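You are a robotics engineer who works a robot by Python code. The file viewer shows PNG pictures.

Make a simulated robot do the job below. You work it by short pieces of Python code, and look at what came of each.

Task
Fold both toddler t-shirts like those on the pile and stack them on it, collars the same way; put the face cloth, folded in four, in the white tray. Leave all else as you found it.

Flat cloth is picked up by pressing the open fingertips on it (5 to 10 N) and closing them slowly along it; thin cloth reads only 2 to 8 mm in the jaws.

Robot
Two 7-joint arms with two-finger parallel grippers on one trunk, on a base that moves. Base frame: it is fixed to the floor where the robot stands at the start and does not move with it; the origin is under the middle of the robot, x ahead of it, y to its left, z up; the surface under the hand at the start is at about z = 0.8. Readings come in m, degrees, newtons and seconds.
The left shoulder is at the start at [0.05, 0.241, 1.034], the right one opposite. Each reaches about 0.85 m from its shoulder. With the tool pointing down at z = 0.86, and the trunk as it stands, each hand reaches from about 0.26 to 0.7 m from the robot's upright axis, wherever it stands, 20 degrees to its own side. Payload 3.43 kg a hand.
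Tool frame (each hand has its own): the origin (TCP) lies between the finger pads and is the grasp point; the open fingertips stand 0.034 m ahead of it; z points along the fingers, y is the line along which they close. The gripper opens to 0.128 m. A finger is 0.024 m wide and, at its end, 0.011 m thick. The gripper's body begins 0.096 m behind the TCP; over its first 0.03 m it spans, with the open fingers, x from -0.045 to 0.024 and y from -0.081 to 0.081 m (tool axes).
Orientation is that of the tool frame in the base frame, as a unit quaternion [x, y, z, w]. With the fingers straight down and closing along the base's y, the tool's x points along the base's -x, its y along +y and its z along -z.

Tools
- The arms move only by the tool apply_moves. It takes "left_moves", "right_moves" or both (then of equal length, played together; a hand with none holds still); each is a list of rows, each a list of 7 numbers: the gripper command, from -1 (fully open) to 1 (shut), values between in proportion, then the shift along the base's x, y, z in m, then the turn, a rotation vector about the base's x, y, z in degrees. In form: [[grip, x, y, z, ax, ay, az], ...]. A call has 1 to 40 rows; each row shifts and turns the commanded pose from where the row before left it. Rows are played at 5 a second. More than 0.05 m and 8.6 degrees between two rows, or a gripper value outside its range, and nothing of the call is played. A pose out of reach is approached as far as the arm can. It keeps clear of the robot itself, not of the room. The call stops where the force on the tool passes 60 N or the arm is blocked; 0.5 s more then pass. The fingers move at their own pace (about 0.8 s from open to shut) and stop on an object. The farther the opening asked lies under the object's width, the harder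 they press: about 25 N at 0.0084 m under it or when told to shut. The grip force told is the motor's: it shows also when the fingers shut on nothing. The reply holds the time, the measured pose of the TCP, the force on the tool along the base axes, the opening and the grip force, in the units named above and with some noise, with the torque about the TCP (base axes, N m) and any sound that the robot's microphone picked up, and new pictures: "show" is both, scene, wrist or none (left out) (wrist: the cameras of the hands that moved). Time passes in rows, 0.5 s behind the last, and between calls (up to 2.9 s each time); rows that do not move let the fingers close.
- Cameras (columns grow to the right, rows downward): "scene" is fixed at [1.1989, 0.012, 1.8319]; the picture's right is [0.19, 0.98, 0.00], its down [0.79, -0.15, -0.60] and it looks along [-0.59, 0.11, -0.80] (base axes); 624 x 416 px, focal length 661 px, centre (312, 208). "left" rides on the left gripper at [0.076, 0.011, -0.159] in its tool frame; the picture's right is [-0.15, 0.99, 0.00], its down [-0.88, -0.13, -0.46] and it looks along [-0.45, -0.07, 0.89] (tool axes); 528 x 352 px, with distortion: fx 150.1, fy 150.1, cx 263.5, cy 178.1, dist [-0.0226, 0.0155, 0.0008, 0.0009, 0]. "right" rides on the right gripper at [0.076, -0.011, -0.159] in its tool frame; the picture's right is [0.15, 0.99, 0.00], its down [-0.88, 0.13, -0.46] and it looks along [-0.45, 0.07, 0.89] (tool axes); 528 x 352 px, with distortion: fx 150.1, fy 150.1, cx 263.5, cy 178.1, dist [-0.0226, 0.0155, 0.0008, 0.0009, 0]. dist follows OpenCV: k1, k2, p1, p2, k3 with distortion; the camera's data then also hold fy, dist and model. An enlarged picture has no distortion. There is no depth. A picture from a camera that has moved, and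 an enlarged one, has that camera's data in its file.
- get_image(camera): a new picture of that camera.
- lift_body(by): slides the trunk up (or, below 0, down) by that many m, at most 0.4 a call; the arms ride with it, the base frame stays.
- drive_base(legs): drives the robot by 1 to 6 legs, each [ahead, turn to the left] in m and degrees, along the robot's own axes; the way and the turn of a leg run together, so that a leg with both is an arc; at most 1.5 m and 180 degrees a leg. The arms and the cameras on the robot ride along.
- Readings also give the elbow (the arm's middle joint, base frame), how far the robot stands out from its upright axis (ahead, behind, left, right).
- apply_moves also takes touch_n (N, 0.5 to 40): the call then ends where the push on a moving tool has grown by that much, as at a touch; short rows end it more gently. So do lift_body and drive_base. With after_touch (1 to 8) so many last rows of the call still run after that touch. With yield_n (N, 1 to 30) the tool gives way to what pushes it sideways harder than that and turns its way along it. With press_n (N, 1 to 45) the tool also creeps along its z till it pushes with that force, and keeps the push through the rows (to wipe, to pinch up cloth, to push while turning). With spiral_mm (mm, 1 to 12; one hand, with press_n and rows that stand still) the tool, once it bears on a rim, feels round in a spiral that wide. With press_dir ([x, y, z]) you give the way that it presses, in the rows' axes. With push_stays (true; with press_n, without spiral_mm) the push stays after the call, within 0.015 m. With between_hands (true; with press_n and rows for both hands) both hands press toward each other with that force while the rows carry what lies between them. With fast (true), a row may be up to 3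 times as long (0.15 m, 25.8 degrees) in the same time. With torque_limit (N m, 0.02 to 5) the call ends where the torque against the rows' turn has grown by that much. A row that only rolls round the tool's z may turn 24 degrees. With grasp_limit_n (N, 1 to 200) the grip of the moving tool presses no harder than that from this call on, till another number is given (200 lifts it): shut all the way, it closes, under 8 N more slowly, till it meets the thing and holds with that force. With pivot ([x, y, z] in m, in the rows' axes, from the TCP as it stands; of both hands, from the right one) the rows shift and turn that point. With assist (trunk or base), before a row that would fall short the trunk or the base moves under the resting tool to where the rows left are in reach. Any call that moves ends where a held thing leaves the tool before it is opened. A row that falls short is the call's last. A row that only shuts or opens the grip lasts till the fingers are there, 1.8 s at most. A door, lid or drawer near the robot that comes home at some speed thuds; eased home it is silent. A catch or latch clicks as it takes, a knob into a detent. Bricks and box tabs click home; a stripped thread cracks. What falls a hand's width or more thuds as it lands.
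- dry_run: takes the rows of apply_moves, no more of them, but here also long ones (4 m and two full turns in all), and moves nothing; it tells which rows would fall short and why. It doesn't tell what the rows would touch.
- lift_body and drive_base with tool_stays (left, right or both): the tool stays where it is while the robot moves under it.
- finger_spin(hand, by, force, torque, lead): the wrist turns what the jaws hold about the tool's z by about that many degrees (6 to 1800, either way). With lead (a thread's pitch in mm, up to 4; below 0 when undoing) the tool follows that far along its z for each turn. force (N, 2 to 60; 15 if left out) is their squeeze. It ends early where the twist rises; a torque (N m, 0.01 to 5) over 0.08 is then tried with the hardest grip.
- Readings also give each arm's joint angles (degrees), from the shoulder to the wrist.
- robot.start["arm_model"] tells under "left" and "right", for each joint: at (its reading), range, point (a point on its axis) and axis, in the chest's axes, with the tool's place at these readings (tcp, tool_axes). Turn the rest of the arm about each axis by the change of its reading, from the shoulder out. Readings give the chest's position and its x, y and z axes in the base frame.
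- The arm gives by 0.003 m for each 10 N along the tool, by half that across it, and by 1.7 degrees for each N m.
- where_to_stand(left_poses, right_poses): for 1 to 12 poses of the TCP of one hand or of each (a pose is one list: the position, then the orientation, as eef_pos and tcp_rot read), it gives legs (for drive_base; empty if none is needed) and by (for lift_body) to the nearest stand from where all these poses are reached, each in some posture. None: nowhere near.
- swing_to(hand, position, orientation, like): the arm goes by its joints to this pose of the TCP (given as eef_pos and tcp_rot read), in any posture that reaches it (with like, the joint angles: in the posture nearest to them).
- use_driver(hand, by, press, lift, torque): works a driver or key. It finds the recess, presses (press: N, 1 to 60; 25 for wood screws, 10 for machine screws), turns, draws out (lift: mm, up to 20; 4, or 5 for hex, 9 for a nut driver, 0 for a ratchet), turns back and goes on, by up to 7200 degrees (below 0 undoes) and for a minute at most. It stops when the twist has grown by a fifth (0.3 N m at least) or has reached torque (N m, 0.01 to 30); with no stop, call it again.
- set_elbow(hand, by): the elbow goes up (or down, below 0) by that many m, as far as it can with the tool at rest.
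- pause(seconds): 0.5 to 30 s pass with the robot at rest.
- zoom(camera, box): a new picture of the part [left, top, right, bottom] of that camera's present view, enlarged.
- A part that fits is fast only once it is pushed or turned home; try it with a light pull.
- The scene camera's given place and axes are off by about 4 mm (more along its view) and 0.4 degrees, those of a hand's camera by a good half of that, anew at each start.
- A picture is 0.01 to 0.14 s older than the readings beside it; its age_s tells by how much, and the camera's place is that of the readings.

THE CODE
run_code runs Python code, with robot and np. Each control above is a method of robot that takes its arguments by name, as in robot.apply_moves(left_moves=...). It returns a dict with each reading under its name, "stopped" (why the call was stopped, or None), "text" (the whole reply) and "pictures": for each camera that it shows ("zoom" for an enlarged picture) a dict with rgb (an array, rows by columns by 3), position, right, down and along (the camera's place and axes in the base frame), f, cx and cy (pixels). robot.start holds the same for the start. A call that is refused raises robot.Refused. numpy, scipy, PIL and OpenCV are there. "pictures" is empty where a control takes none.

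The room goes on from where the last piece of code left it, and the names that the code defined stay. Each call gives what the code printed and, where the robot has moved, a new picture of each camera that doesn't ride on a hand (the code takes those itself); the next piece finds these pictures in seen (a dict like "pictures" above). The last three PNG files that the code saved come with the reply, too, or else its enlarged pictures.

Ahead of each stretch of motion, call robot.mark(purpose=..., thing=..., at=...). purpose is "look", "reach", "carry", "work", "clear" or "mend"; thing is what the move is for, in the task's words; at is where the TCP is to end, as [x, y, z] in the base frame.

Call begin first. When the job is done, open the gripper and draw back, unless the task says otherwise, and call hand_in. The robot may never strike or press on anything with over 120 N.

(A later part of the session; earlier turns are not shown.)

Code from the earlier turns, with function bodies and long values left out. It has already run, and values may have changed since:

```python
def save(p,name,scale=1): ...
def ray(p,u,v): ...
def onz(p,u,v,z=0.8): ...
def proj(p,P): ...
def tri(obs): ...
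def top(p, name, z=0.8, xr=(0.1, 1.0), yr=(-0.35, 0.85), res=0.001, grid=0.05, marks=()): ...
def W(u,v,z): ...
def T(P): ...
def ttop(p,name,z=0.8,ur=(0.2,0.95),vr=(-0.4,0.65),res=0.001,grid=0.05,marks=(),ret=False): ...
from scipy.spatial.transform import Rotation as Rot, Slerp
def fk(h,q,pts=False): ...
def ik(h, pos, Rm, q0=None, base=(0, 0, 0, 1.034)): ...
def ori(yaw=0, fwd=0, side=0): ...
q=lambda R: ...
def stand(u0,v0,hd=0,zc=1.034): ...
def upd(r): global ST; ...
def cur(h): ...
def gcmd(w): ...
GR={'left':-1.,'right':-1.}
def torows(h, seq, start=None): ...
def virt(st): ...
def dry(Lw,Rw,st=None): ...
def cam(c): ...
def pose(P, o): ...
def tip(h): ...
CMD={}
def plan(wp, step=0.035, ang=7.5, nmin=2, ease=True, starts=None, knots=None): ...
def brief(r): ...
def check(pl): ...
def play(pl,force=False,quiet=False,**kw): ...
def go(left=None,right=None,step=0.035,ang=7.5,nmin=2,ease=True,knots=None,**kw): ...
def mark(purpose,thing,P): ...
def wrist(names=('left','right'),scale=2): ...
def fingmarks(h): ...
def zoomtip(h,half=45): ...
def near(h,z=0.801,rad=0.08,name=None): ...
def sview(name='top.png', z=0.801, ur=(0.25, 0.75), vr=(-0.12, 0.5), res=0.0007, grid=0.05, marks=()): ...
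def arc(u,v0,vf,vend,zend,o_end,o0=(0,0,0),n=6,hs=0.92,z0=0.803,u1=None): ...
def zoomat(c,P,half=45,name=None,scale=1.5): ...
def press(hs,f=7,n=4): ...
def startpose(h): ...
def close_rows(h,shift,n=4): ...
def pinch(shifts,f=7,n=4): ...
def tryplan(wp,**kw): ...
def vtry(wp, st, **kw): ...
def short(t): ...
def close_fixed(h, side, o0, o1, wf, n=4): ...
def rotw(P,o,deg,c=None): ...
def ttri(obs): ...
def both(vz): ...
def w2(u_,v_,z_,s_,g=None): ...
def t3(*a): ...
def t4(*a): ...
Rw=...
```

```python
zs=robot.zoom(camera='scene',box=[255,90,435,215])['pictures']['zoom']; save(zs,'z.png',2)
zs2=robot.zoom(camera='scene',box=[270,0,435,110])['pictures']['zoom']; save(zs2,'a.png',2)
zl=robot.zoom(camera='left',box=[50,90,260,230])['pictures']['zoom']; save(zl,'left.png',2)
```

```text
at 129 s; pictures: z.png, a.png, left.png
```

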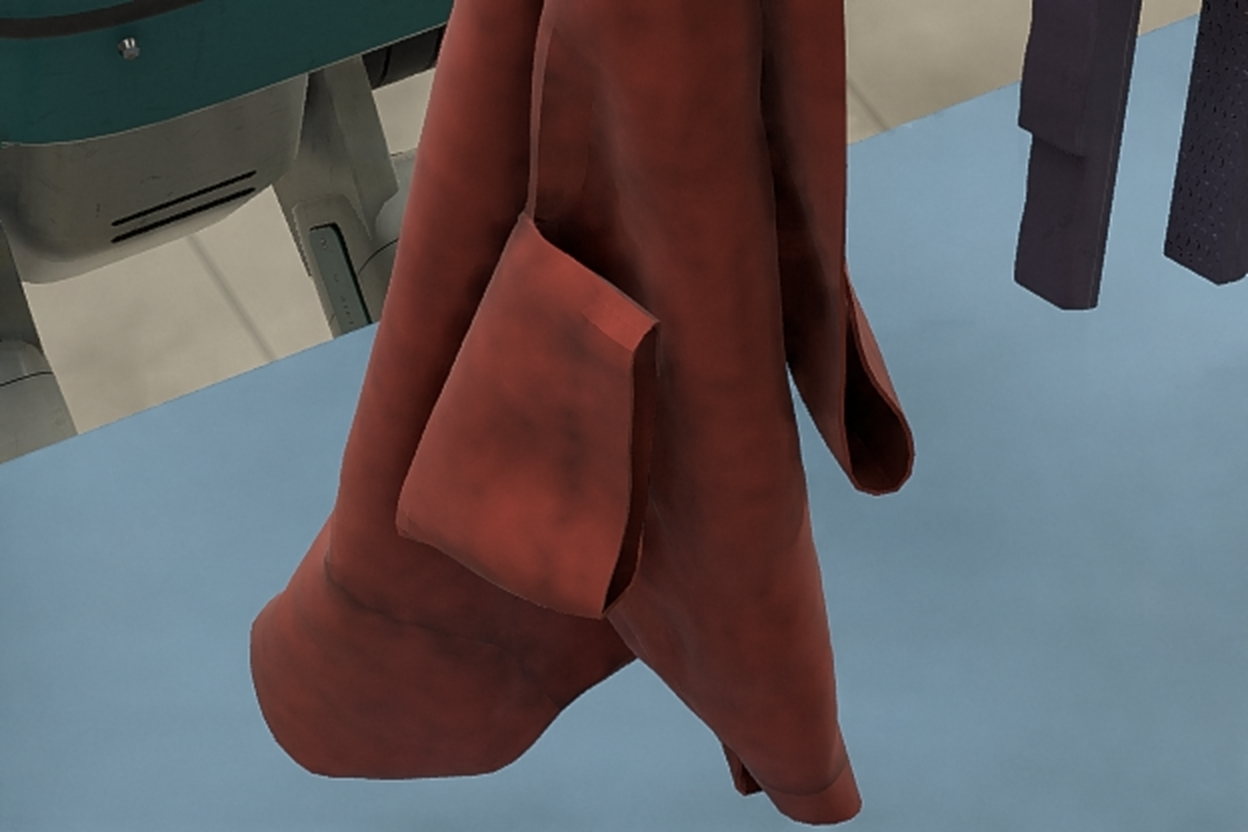

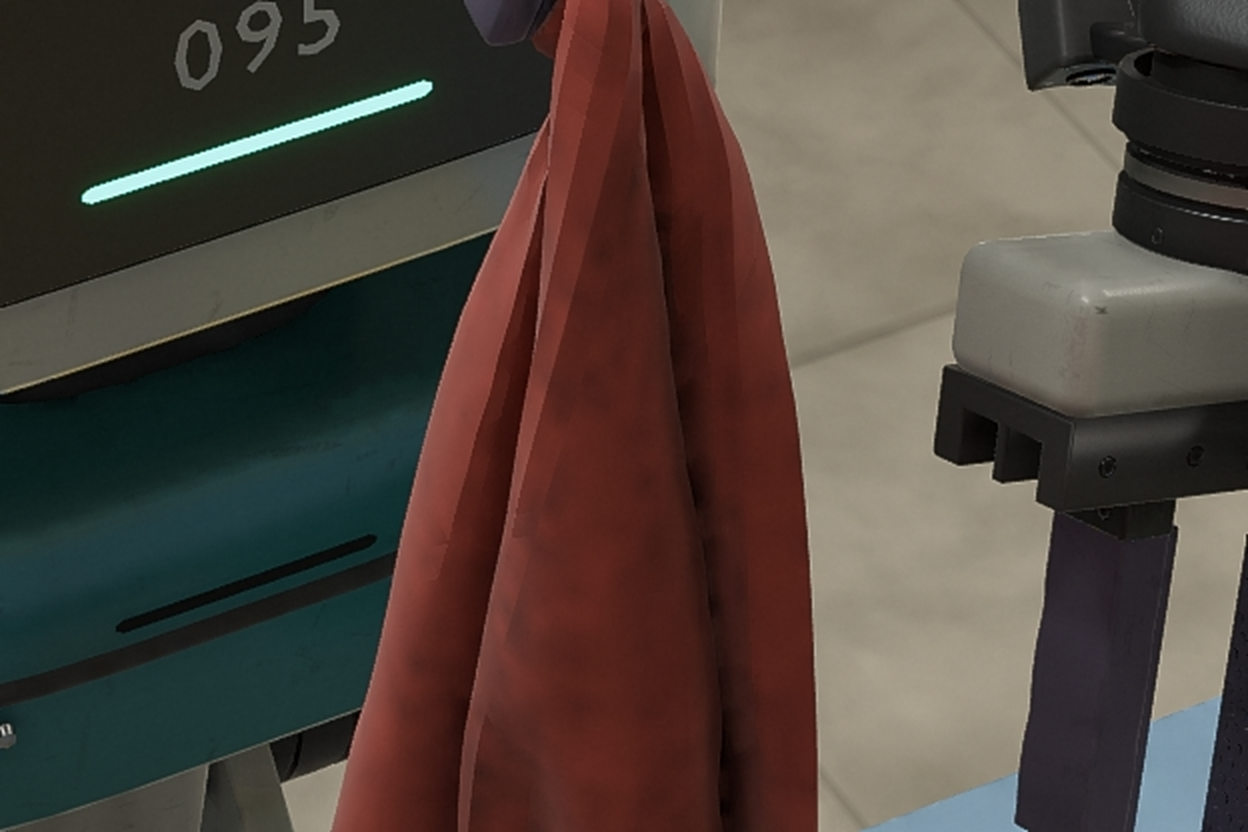

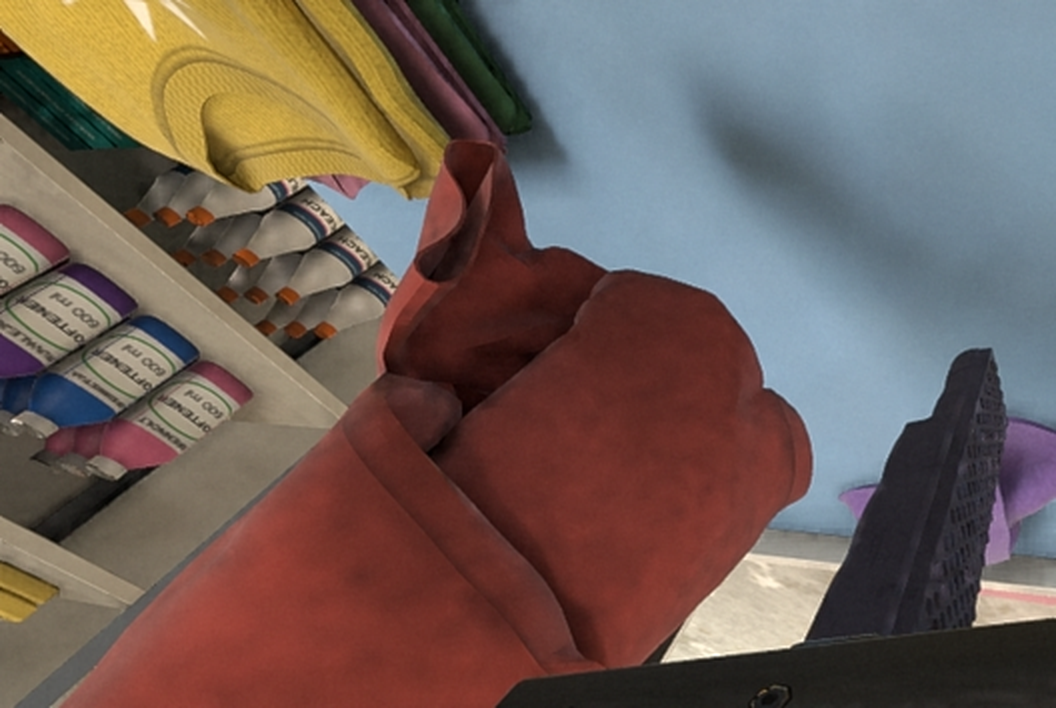

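```python
for uv in [(590,668),(560,672),(380,385),(350,420)]:
    print(uv,t4((zs,878,492,2),(zl,*uv,2)))
print('collar',t4((zs,845,815,2),(zl,805,480,2)))
print('sleeve low',t4((zs,320,775,2),(zl,470,145,2)))
for uv in [(878,492),(912,445),(847,275),(850,460),(790,370)]:
    print(uv,[np.round(T(onz(zs,uv[0]/2,uv[1]/2,z_)),3).tolist() for z_ in (1.0,1.03,1.06,1.09,1.12)])
print(T(zl['position']))
```

```text
(590, 668) (array([0.5963, 0.0763, 1.0437]), [(-26.3, -7.7), (20.6, 6.1)])
(560, 672) (array([0.5954, 0.0725, 1.047 ]), [(-33.6, -10.9), (27.2, 7.5)])
(380, 385) (array([0.5269, 0.0854, 1.005 ]), [(-86.0, -57.3), (111.0, 36.1)])
(350, 420) (array([0.5315, 0.0812, 1.0135]), [(-87.9, -59.6), (116.0, 34.0)])
collar (array([0.6201, 0.0783, 0.9365]), [(1.0, 0.2), (-0.6, -0.2)])
sleeve low (array([ 0.4969, -0.0246,  0.884 ]), [(-23.8, -16.7), (23.6, 10.9)])
(878, 492) [[0.576, 0.107, 1.0], [0.596, 0.092, 1.03], [0.617, 0.077, 1.06], [0.638, 0.061, 1.09], [0.659, 0.046, 1.12]]
(912, 445) [[0.566, 0.123, 1.0], [0.587, 0.107, 1.03], [0.609, 0.091, 1.06], [0.63, 0.075, 1.09], [0.651, 0.059, 1.12]]
(847, 275) [[0.509, 0.138, 1.0], [0.532, 0.121, 1.03], [0.555, 0.105, 1.06], [0.579, 0.088, 1.09], [0.602, 0.072, 1.12]]
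(850, 460) [[0.563, 0.106, 1.0], [0.585, 0.091, 1.03], [0.606, 0.076, 1.06], [0.627, 0.06, 1.09], [0.649, 0.045, 1.12]]
(790, 370) [[0.53, 0.108, 1.0], [0.553, 0.093, 1.03], [0.576, 0.077, 1.06], [0.598, 0.062, 1.09], [0.621, 0.046, 1.12]]
[0.38186007 0.27125298 1.1166    ]
at 129 s; pictures: none, as the robot has not moved
```

```python
def Rz(d): return Rot.from_euler('z',d,degrees=True).as_matrix()
Rw=[((0.50,0.07,1.31),Rz(80)@ori(0,65,0),None)]
Lw=[((0.48,0.27,1.07),(90,0,-68),0.06)]
print(short(tryplan({'right':Rw,'left':Lw})))
mark('reach','red t-shirt, second hem corner',(0.48,0.15,1.05))
r=go(Lw,Rw)
save(cam('left'),'left.png',2); zs=zoomat('scene',(0.5,0.1,1.05),100,'z.png');
```

```text
right hand would fall short: row 13, 14, 15, 16 (row 13: joint 7 at its end ; short by 0.001 m and 5.0 degrees; another posture of the arm reaches the last pose) n=17
Traceback (most recent call last):
  File "code70", line 7, in <module>
    r=go(Lw,Rw)
  File "code12", line 70, in go
    return play(plan(wp,step,ang,nmin,ease,knots=knots),**kw)
  File "code12", line 61, in play
    if 'every row is in reach' not in t_: raise RuntimeError(t_)
                                          ^^^^^^^^^^^^^^^^^^^^^^
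RuntimeError: right hand would fall short: row 13, 14, 15, 16 (row 13: joint 7 at its end (1 is at the shoulder); short by 0.001 m and 5.0 degrees; another posture of the arm reaches the last pose; with assist the robot looks for a place from which the rows are in reach)
at 129 s; pictures: scene
```

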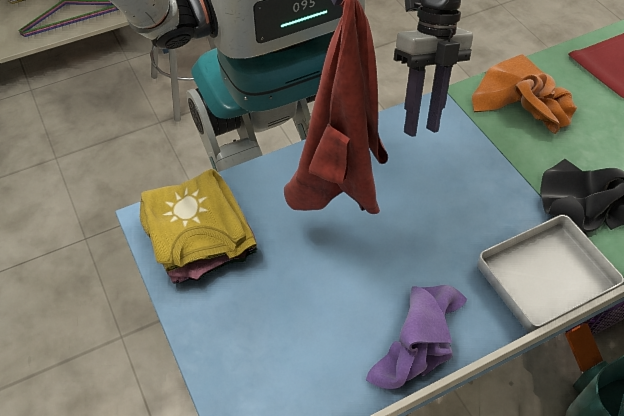

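```python
for a_,f_ in((80,85),(70,80),(60,70),(55,65)):
    Rw=[((0.50,0.07,1.31),Rz(a_)@ori(0,f_,0),None)]
    print(a_,f_,short(tryplan({'right':Rw,'left':Lw})))
```

```text
80 85 right hand would fall short: row 14, 15, 16 (row 14: joint 7 at its end ; short by 0.001 m and 5.0 degrees; another posture of the arm reaches the last pose) n=17
70 80 right hand would fall short: row 16 (row 16: joint 7 at its end ; short by 0.002 m and 4.0 degrees; another posture of the arm reaches the last pose) n=17
60 70 every row is in reach n=17
55 65 every row is in reach n=17
at 129 s; pictures: scene
```

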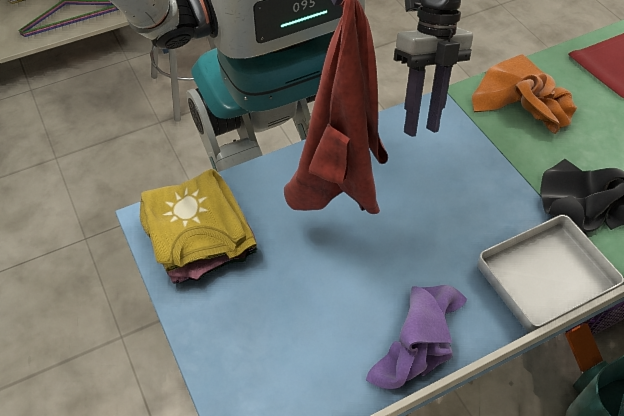

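```python
Rw=[((0.46,0.07,1.31),Rz(60)@ori(0,70,0),None)]
Lw=[((0.52,0.265,1.08),Rz(-20)@ori(90,0,-68),0.06)]
print(short(tryplan({'right':Rw,'left':Lw})))
r=go(Lw,Rw)
r=upd(robot.pause(seconds=2))
save(cam('left'),'left.png',2); zs=zoomat('scene',(0.46,0.1,1.05),100,'z.png');
```

```text
every row is in reach n=16
t 133.0 stopped None
 left tip [0.5199 0.2647 1.0798] w 0.0598 gf 0.1 F [3.5, -1.2, -2.2] q [111, 42, -100, 62, -10, 94, -79]
 right tip [0.4596 0.0699 1.3112] w 0.0022 gf 25.1 F [1.3, 2.1, 1.4] q [127, 51, -61, 95, -58, 69, -172] chest z 1.0338 ["left joints allow a turn about the tool's z of: [100.0, -270.0]", "right joints allow a turn about the tool's z of: [360.0, 0.0]"]
at 136 s; pictures: scene, left.png, z.png
```

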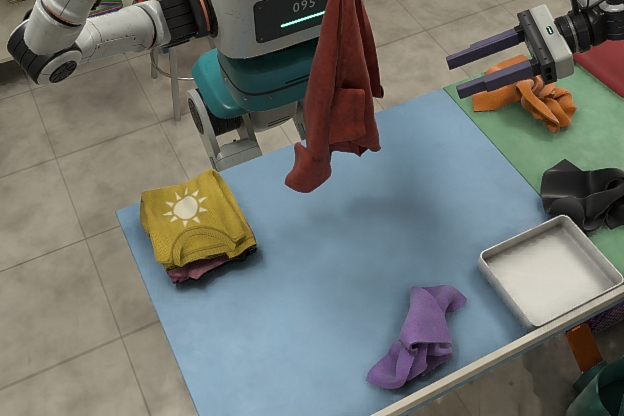

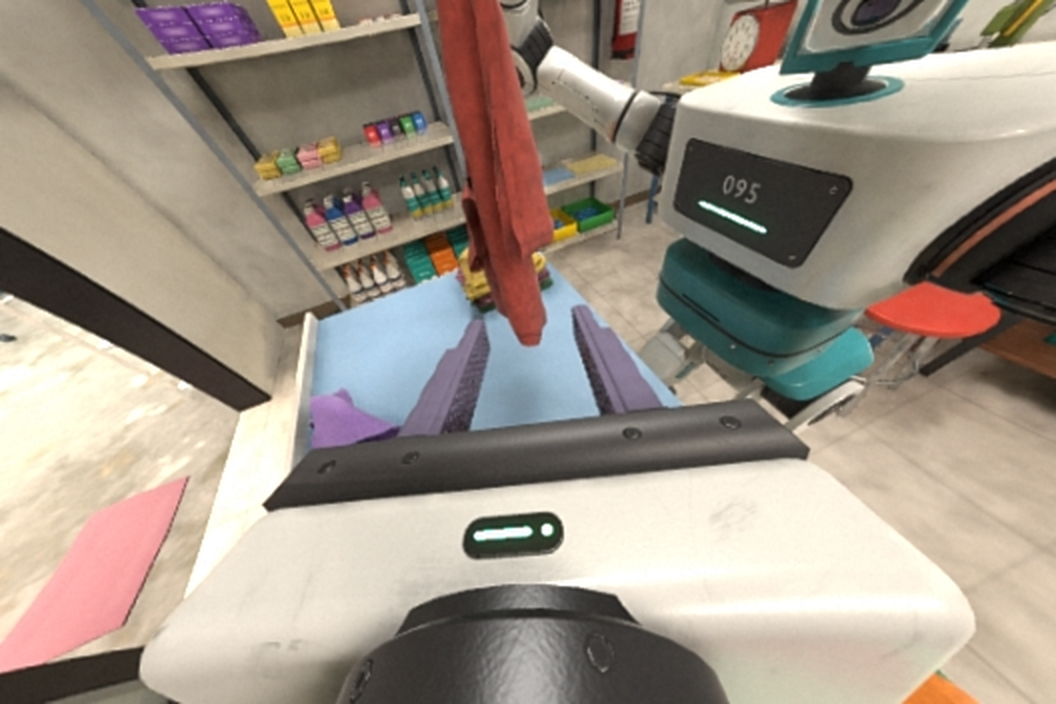

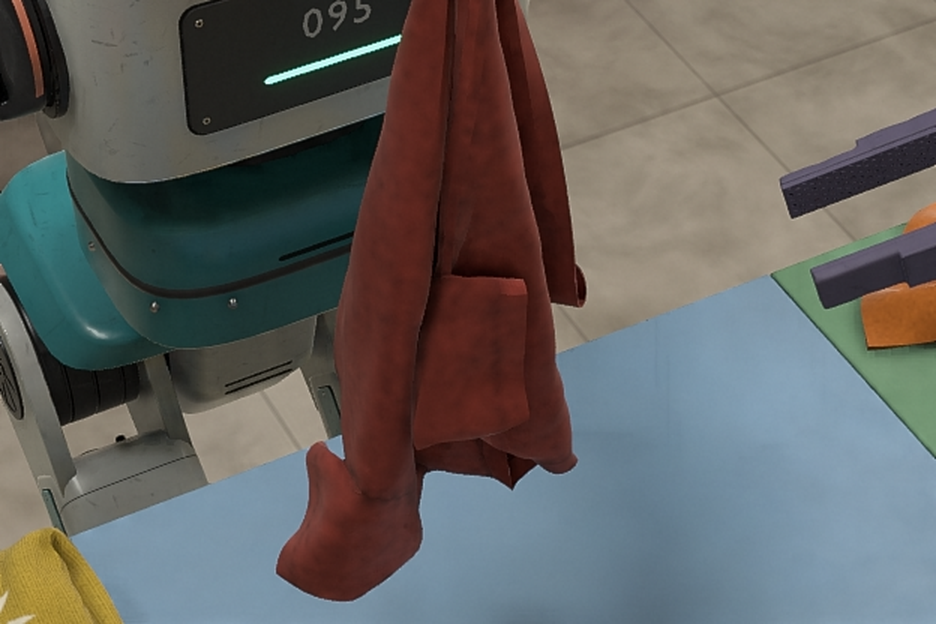

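```python
zs=robot.zoom(camera='scene',box=[320,40,425,110])['pictures']['zoom']; save(zs,'z.png',1.5)
zl=robot.zoom(camera='left',box=[185,55,335,155])['pictures']['zoom']; save(zl,'left.png',2)
```

```text
at 139 s; pictures: z.png, left.png
```

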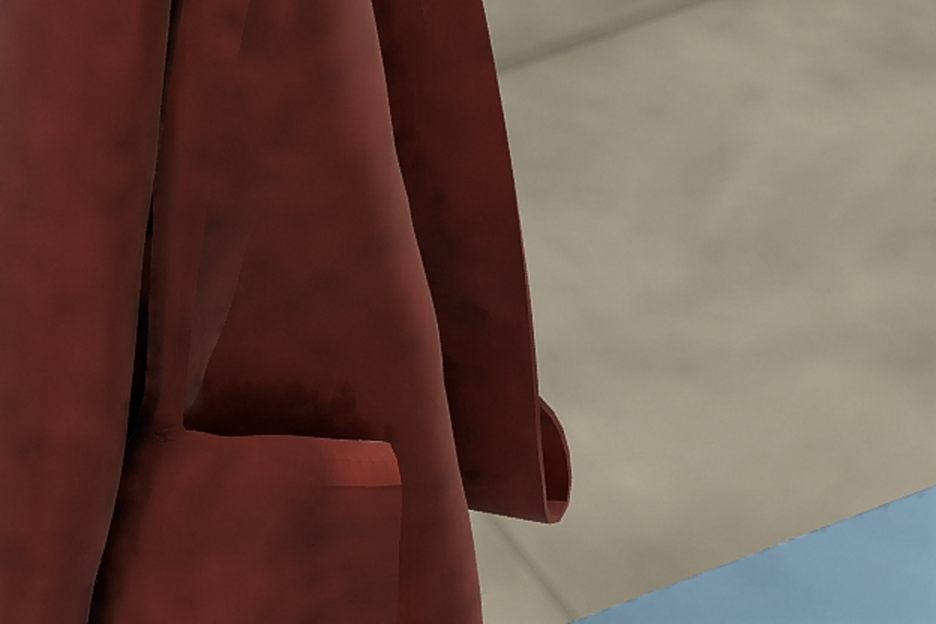

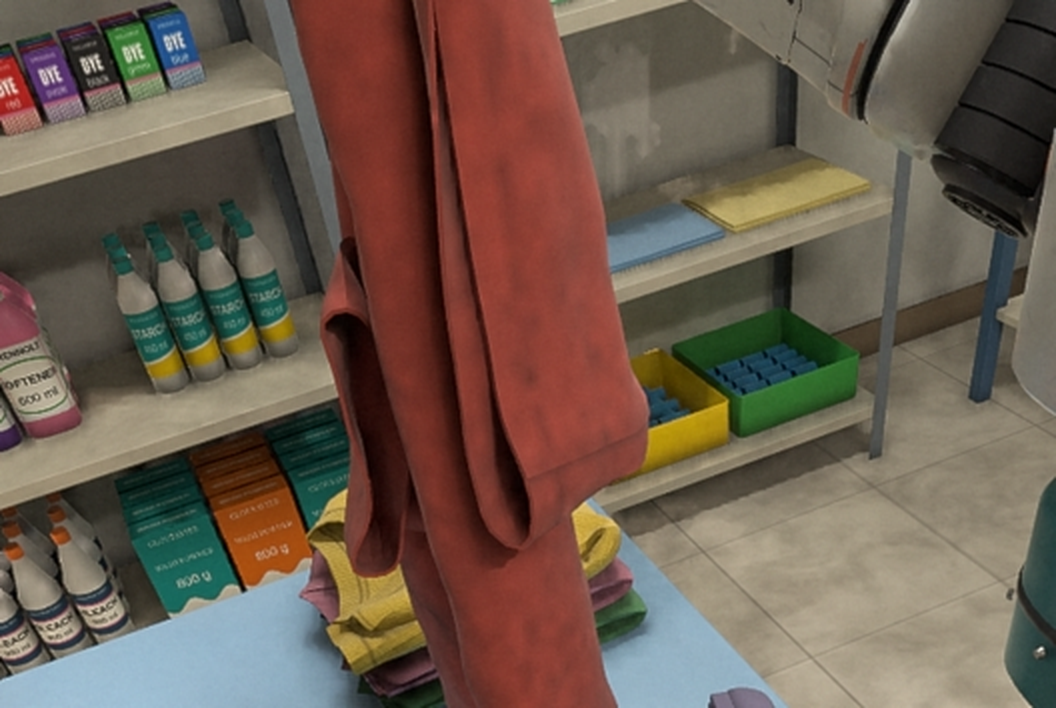

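```python
print('A',t4((zs,553,522,1.5),(zl,518,548,2)))
print('hem up, outer',t4((zs,541,398,1.5),(zl,485,310,2)),t4((zs,541,398,1.5),(zl,505,420,2)))
for y_ in (100,250,350,450):
    x_=np.interp(y_,[0,150,300,480,540],[415,440,455,478,505]); 
    o,d=ray(zl,x_/2,y_/2)
    # walk along this ray and find where it meets the hem edge seen by the scene camera
    ts=np.linspace(0.2,0.5,600); P=o+ts[:,None]*d; uv=proj(zs,P)*1.5
    e=uv[:,0]-np.interp(uv[:,1],[-300,0,200,400,510],[430,482,515,538,547]); i=np.argmin(abs(e)); print(y_,np.round(T(P[i]),4),uv[i].round())
for zz_ in (1.05,1.04,1.03,1.02): print(zz_,np.round(T(onz(zl,640/2,468/2,zz_)),3),proj(zs,onz(zl,640/2,468/2,zz_))*1.5)
print(T(zl['position']))
```

```text
A (array([0.4863, 0.1514, 1.0541]), [(-3.1, -5.8), (-1.9, 2.7)])
hem up, outer (array([0.4881, 0.1384, 1.1065]), [(-17.0, -45.7), (-14.2, 23.0)]) (array([0.4835, 0.1464, 1.0876]), [(-5.7, -12.9), (-4.1, 6.3)])
100 [0.4808 0.1337 1.1597] [495.  80.]
250 [0.4846 0.1386 1.131 ] [518. 212.]
350 [0.4874 0.1413 1.1089] [529. 312.]
450 [0.4901 0.1444 1.0841] [540. 419.]
1.05 [0.432 0.125 1.05 ] [283.35851264 397.67033385]
1.04 [0.425 0.108 1.04 ] [187.93890462 439.07060652]
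1.03 [0.418 0.092 1.03 ] [ 93.77618427 479.92554587]
1.02 [0.41  0.075 1.02 ] [  0.84568007 520.24585627]
[0.56161758 0.40873075 1.2233    ]
at 139 s; pictures: none, as the robot has not moved
```

```python
OL=Rz(-34)@ori(90,0,-70); dz=T(OL[:,2]); print(dz)
G=np.array([0.472,0.134,1.063])
Lw=[(tuple(G-dz*0.08),OL,0.042),(tuple(G-dz*0.038),OL,0.04)]
print(short(tryplan({'left':Lw+[(tuple(G),OL,0.04)]})))
r=go(Lw,step=0.025)
zs=robot.zoom(camera='scene',box=[330,40,450,120])['pictures']['zoom']; save(zs,'z.png',1.5)
zl=zoomtip('left',50); save(zl,'left.png',2)
```

```text
[-0.52546944 -0.77904049 -0.34202014]
every row is in reach n=5
t 144.0 stopped None
 left tip [0.4913 0.1638 1.0759] w 0.0416 gf 0.0 F [2.6, -1.1, -0.1] q [108, 26, -97, 57, -6, 96, -82]
 right tip [0.4599 0.0697 1.3109] w 0.0022 gf 25.2 F [0.9, 0.9, 0.1] q [127, 51, -61, 95, -58, 69, -172] chest z 1.0337 ["left joints allow a turn about the tool's z of: [100.0, -270.0]"]
at 145 s; pictures: scene, z.png, left.png
```

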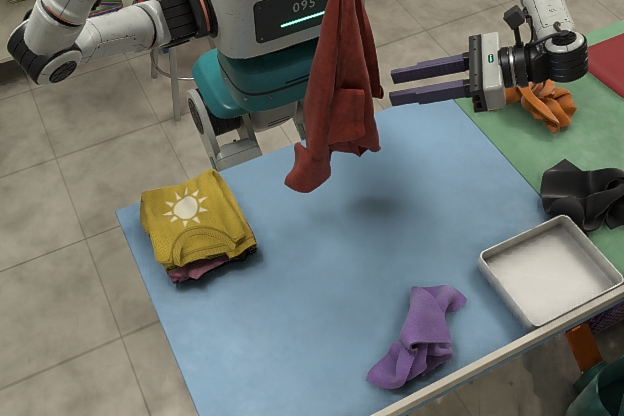

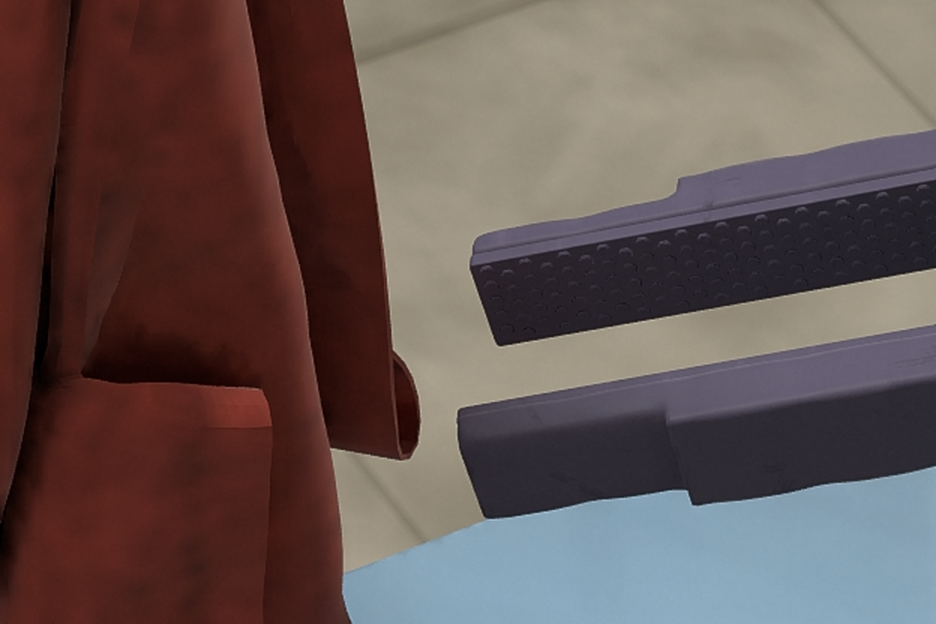

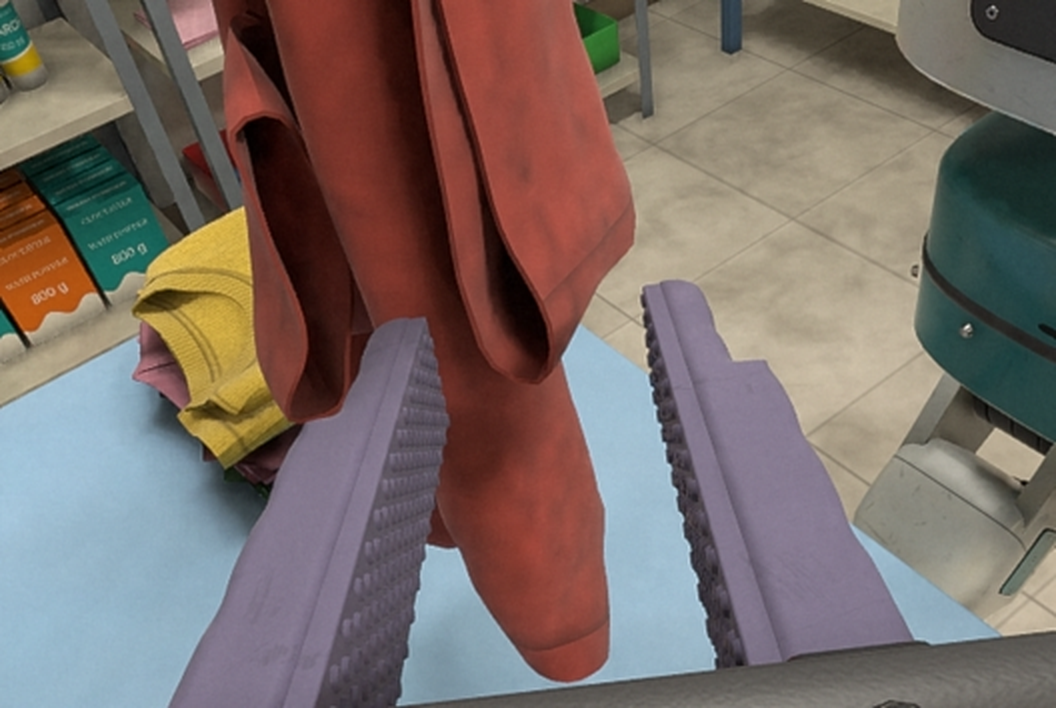

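```python
r=go([(tuple(G+[0,-0.001,0.002]),OL,None)],step=0.02,quiet=True)
r=upd(robot.apply_moves(left_moves=[[1,0,0,0,0,0,0]])); GR['left']=1.; brief(r)
zs=robot.zoom(camera='scene',box=[330,40,450,120])['pictures']['zoom']; save(zs,'z.png',1.5)
zl=zoomtip('left',50); save(zl,'left.png',2)
```

```text
t 149.8 stopped None
 left tip [0.4722 0.1331 1.0646] w 0.0026 gf 25.2 F [3.7, -0.9, -1.4] q [107, 27, -96, 65, -7, 88, -81]
 right tip [0.4599 0.0697 1.3109] w 0.0022 gf 25.4 F [0.9, 0.9, 0.1] q [127, 51, -61, 95, -58, 69, -172] chest z 1.0337 ["left joints allow a turn about the tool's z of: [110.0, -280.0]"]
at 150 s; pictures: scene, z.png, left.png
```

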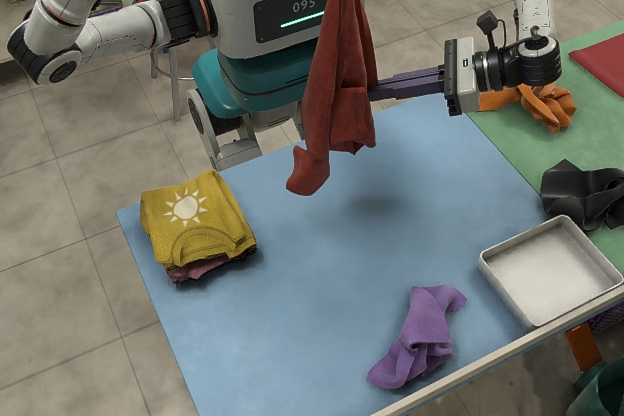

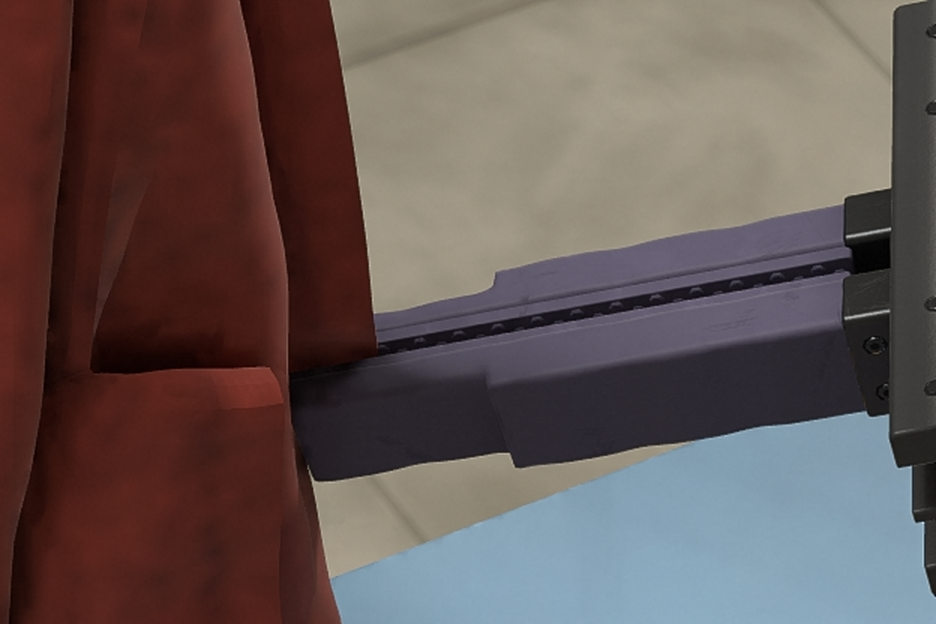

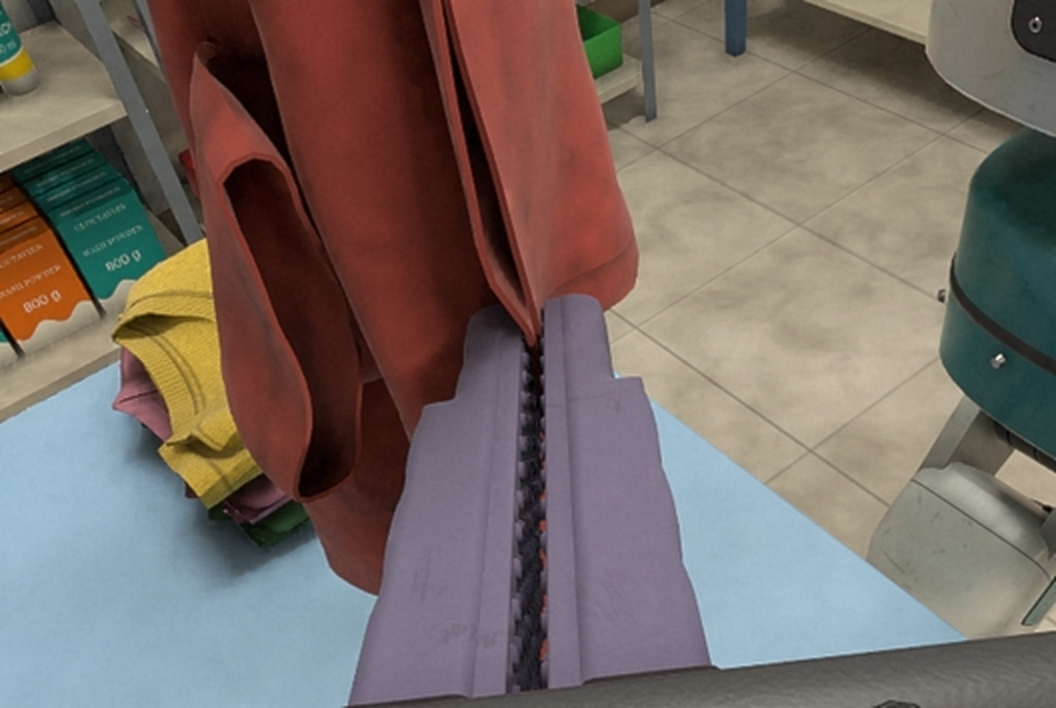

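```python
Rw=[];Lw=[]
RL0=cur('left')[1]; RL1=ori(90,55,-15); RR0=cur('right')[1]; RR1=ori(0,62,0)
sl=Slerp([0,1],Rot.from_matrix([RL0,RL1])); sr=Slerp([0,1],Rot.from_matrix([RR0,RR1]))
for s in (0.25,0.5,0.75,1.0):
    a=np.radians(14+76*s); Pr=np.array([0.46+0.10*s,0.07-0.03*s,1.311-0.05*s])
    Pl=Pr+0.254*np.array([0.05*(1-s),np.sin(a),-np.cos(a)])
    Rw.append((tuple(Pr),sr(s).as_matrix(),None)); Lw.append((tuple(Pl),sl(s).as_matrix(),None))
print(short(tryplan({'right':Rw,'left':Lw})))
mark('work','spread the red t-shirt',Rw[-1][0])
r=go(Lw,Rw,step=0.025)
r=upd(robot.pause(seconds=1))
wrist(); zoomat('scene',(0.56,0.17,1.05),140,'z.png');
```

```text
every row is in reach n=15
t 156.3 stopped None
 left tip [0.5599 0.2938 1.2612] w 0.0026 gf 25.0 F [1.9, -0.3, 0.9] q [155, 37, -101, 92, -78, 78, -24]
 right tip [0.5599 0.0403 1.2613] w 0.0022 gf 25.3 F [-0.6, 0.8, 2.9] q [145, 30, -87, 96, -96, 90, -114] chest z 1.0335 ["left joints allow a turn about the tool's z of: [140.0, -200.0]", "right joints allow a turn about the tool's z of: [290.0, -50.0]"]
at 159 s; pictures: scene, left.png, right.png, z.png
```

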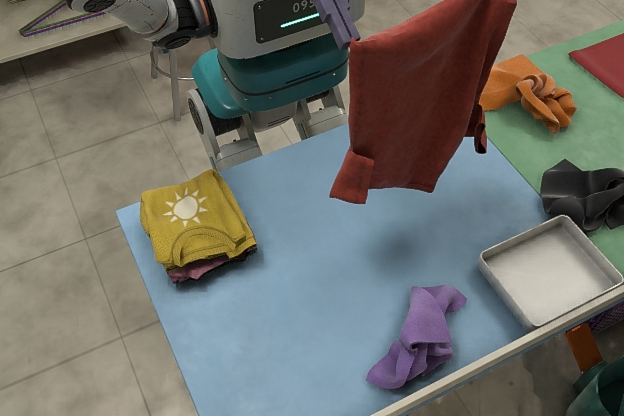

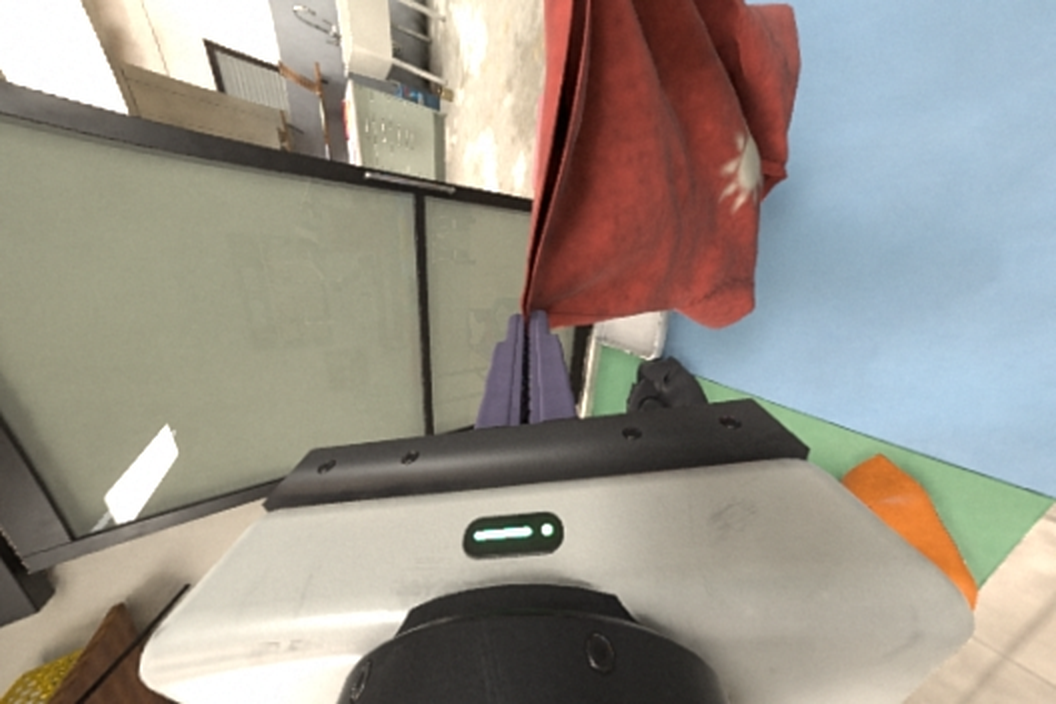

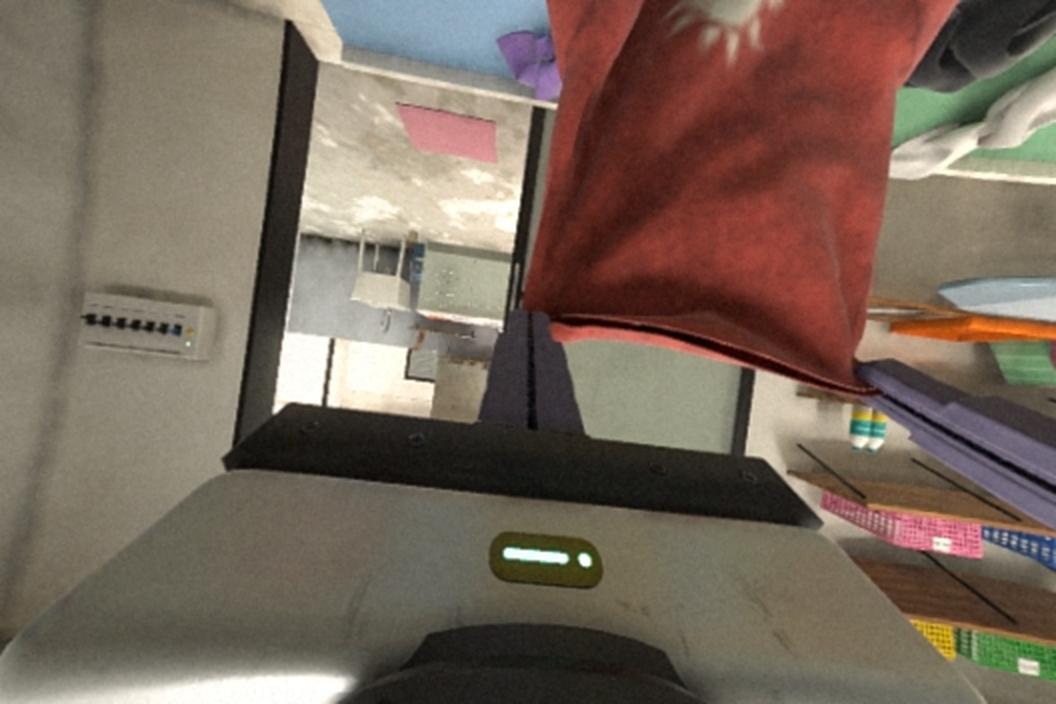

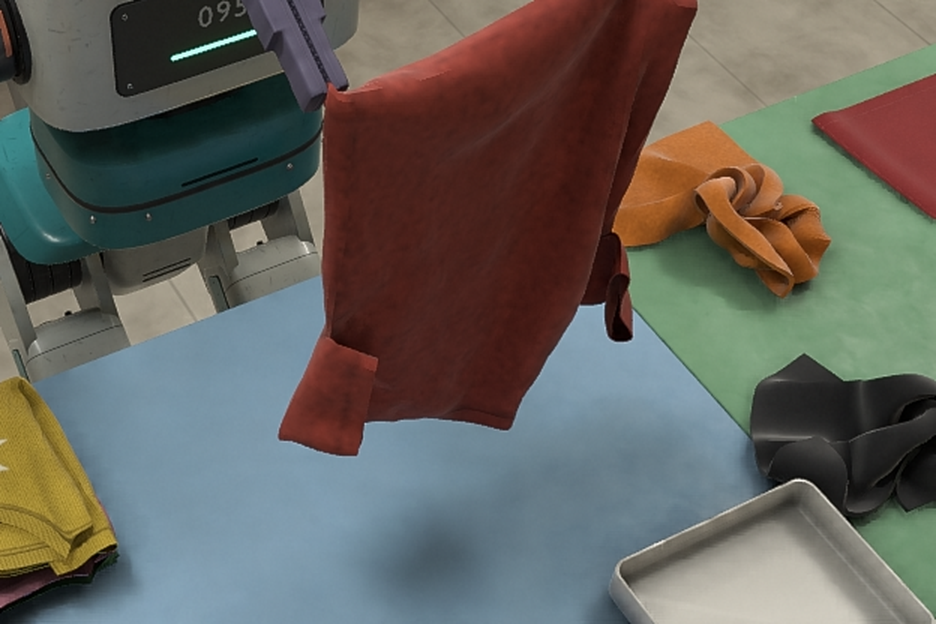

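```python
def hem(u_,z_,f_,c=0.155,sep=0.266): return ((u_,c+sep/2,z_),(90,f_,-12),None),((u_,c-sep/2,z_),(0,f_+5,0),None)
seq=[hem(0.64,1.26,55),hem(0.715,1.245,58)]
rest=[hem(0.69,1.195,56),hem(0.63,1.15,52),hem(0.55,1.07,45),hem(0.45,0.97,35),hem(0.37,0.885,18),hem(0.318,0.812,3)]
print(short(tryplan({'left':[s[0] for s in seq+rest],'right':[s[1] for s in seq+rest]},step=0.03)))
mark('work','lay the red t-shirt flat',(0.318,0.022,0.812))
r=go([s[0] for s in seq],[s[1] for s in seq],step=0.02)
r=upd(robot.pause(seconds=1))
Lc=cam('left'); save(Lc,'left.png',2); zs=zoomat('scene',(0.70,0.15,0.98),110,'z.png');
```

```text
left hand would fall short: row 25, 27 (row 25: joint 4 at its end ; short by 0.01 m and 1.0 degrees; the last pose is in reach with the trunk moved by -0.05 m)
right hand would fall short: row 25, 27 (row 25: joint 4 at its end ; short by 0.009 m and 1.0 degrees; the last pose is in reach with the trunk moved by -0.15 m) n=29
t 161.6 stopped None
 left tip [0.7151 0.2878 1.2442] w 0.0026 gf 24.8 F [1.0, -1.2, 0.7] q [140, 24, -105, 67, -84, 66, -38]
 right tip [0.7152 0.0217 1.2455] w 0.0022 gf 24.8 F [-1.5, 2.0, -0.2] q [133, 23, -92, 72, -105, 75, -128] chest z 1.033 ["left joints allow a turn about the tool's z of: [130.0, -210.0]", "right joints allow a turn about the tool's z of: [320.0, -40.0]"]
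at 163 s; pictures: scene, left.png, z.png
```

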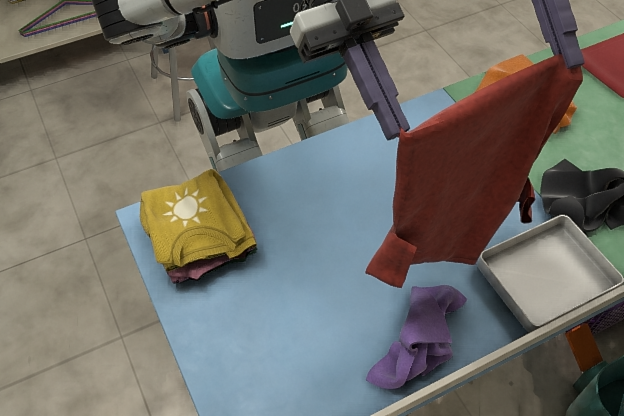

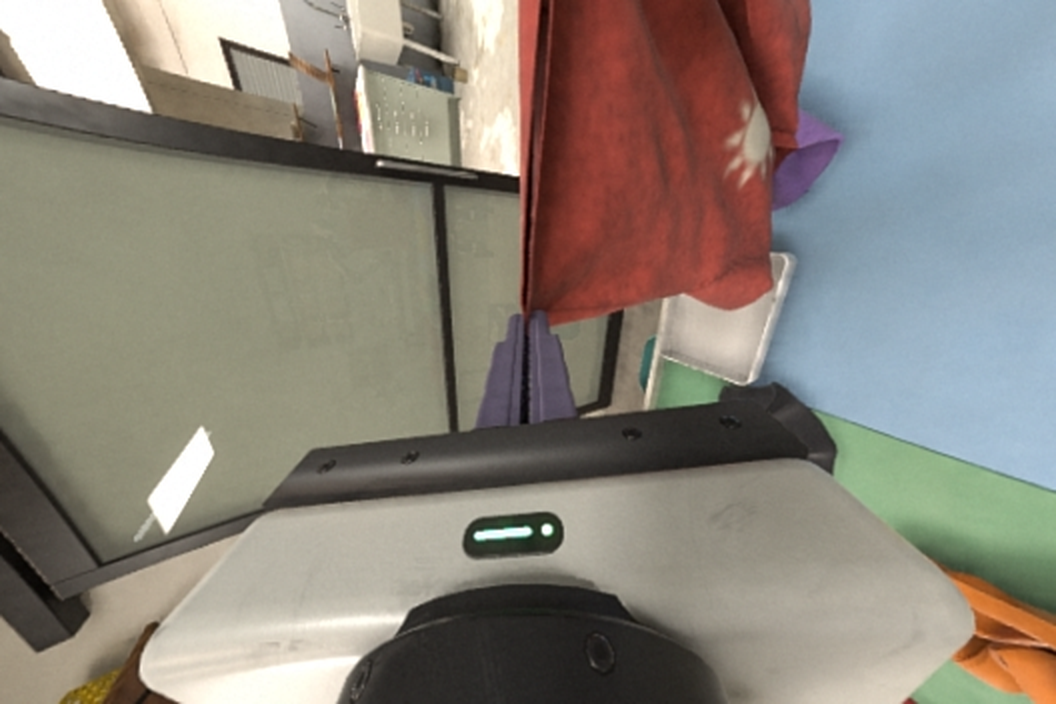

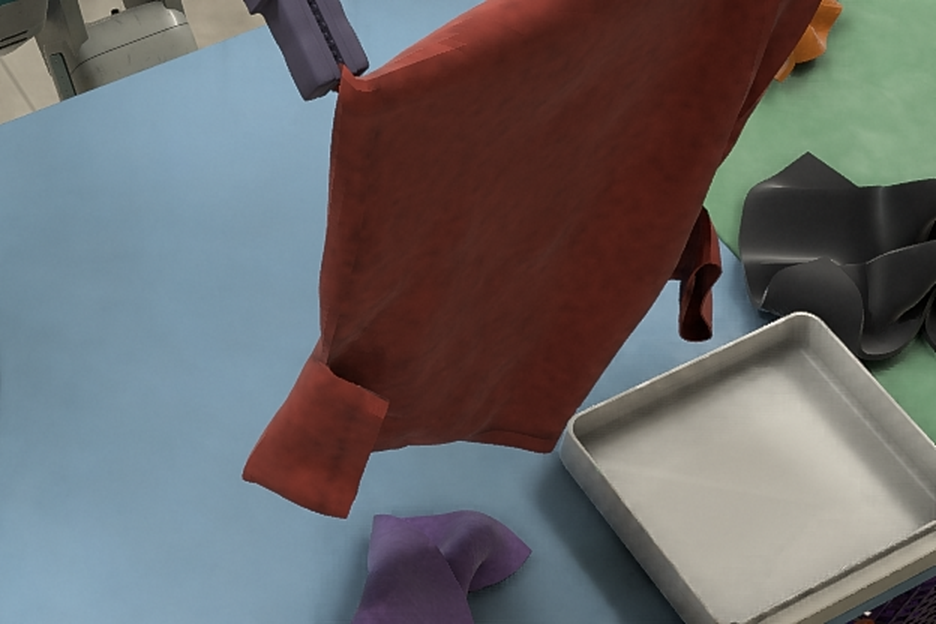

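```python
for n_,uv in [('collar L',(553,450)),('collar R',(465,440)),('shoulder R',(245,478)),('sleeve tip R',(346,517)),('sleeve L',(700,340))]:
    print(n_,[np.round(T(onz(zs,uv[0]/1.5,uv[1]/1.5,z_)),3).tolist() for z_ in (0.86,0.89,0.92,0.95)])
rest=[hem(0.70,1.20,56),hem(0.64,1.155,50),hem(0.55,1.07,40),hem(0.45,0.97,24),hem(0.37,0.885,8),hem(0.322,0.812,0)]
print(short(tryplan({'left':[s[0] for s in rest],'right':[s[1] for s in rest]},step=0.03)))
```

```text
collar L [[0.744, 0.205, 0.86], [0.757, 0.189, 0.89], [0.77, 0.173, 0.92], [0.782, 0.157, 0.95]]
collar R [[0.714, 0.161, 0.86], [0.728, 0.147, 0.89], [0.741, 0.132, 0.92], [0.755, 0.117, 0.95]]
shoulder R [[0.677, 0.028, 0.86], [0.691, 0.018, 0.89], [0.706, 0.007, 0.92], [0.721, -0.004, 0.95]]
sleeve tip R [[0.727, 0.068, 0.86], [0.74, 0.057, 0.89], [0.754, 0.045, 0.92], [0.767, 0.033, 0.95]]
sleeve L [[0.719, 0.336, 0.86], [0.732, 0.316, 0.89], [0.746, 0.296, 0.92], [0.759, 0.275, 0.95]]
every row is in reach n=23
at 167 s; pictures: scene
```

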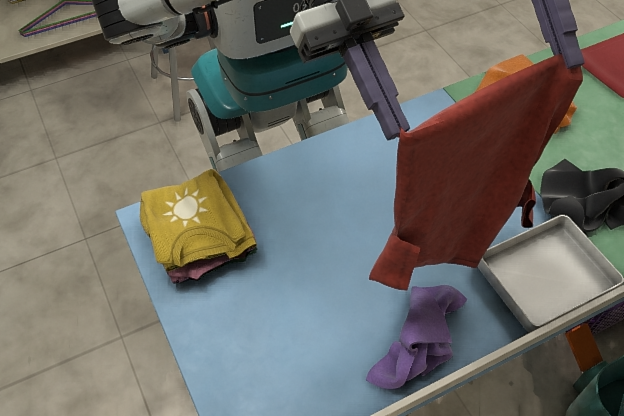

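```python
rest=[hem(0.695,1.22,56),hem(0.665,1.18,53),hem(0.61,1.135,48),hem(0.53,1.055,38),hem(0.44,0.96,22),hem(0.365,0.88,7),hem(0.325,0.83,0)]
print(short(tryplan({'left':[s[0] for s in rest],'right':[s[1] for s in rest]},step=0.025)))
r=go([s[0] for s in rest],[s[1] for s in rest],step=0.025)
zz=sview(); zoomat('scene',(0.55,0.15,0.81),90,'z.png');
```

```text
every row is in reach n=27
t 173.7 stopped None
 left tip [0.3248 0.2875 0.8297] w 0.0026 gf 24.9 F [2.4, -0.9, -0.5] q [129, 54, -115, 141, -68, 66, -10]
 right tip [0.3249 0.0211 0.8307] w 0.0022 gf 24.6 F [1.2, 0.9, 0.0] q [118, 40, -99, 141, -75, 80, -82] chest z 1.0338 ["left joints allow a turn about the tool's z of: [160.0, -200.0]", "right joints allow a turn about the tool's z of: [290.0, -90.0]"]
at 174 s; pictures: scene, top.png, z.png
```

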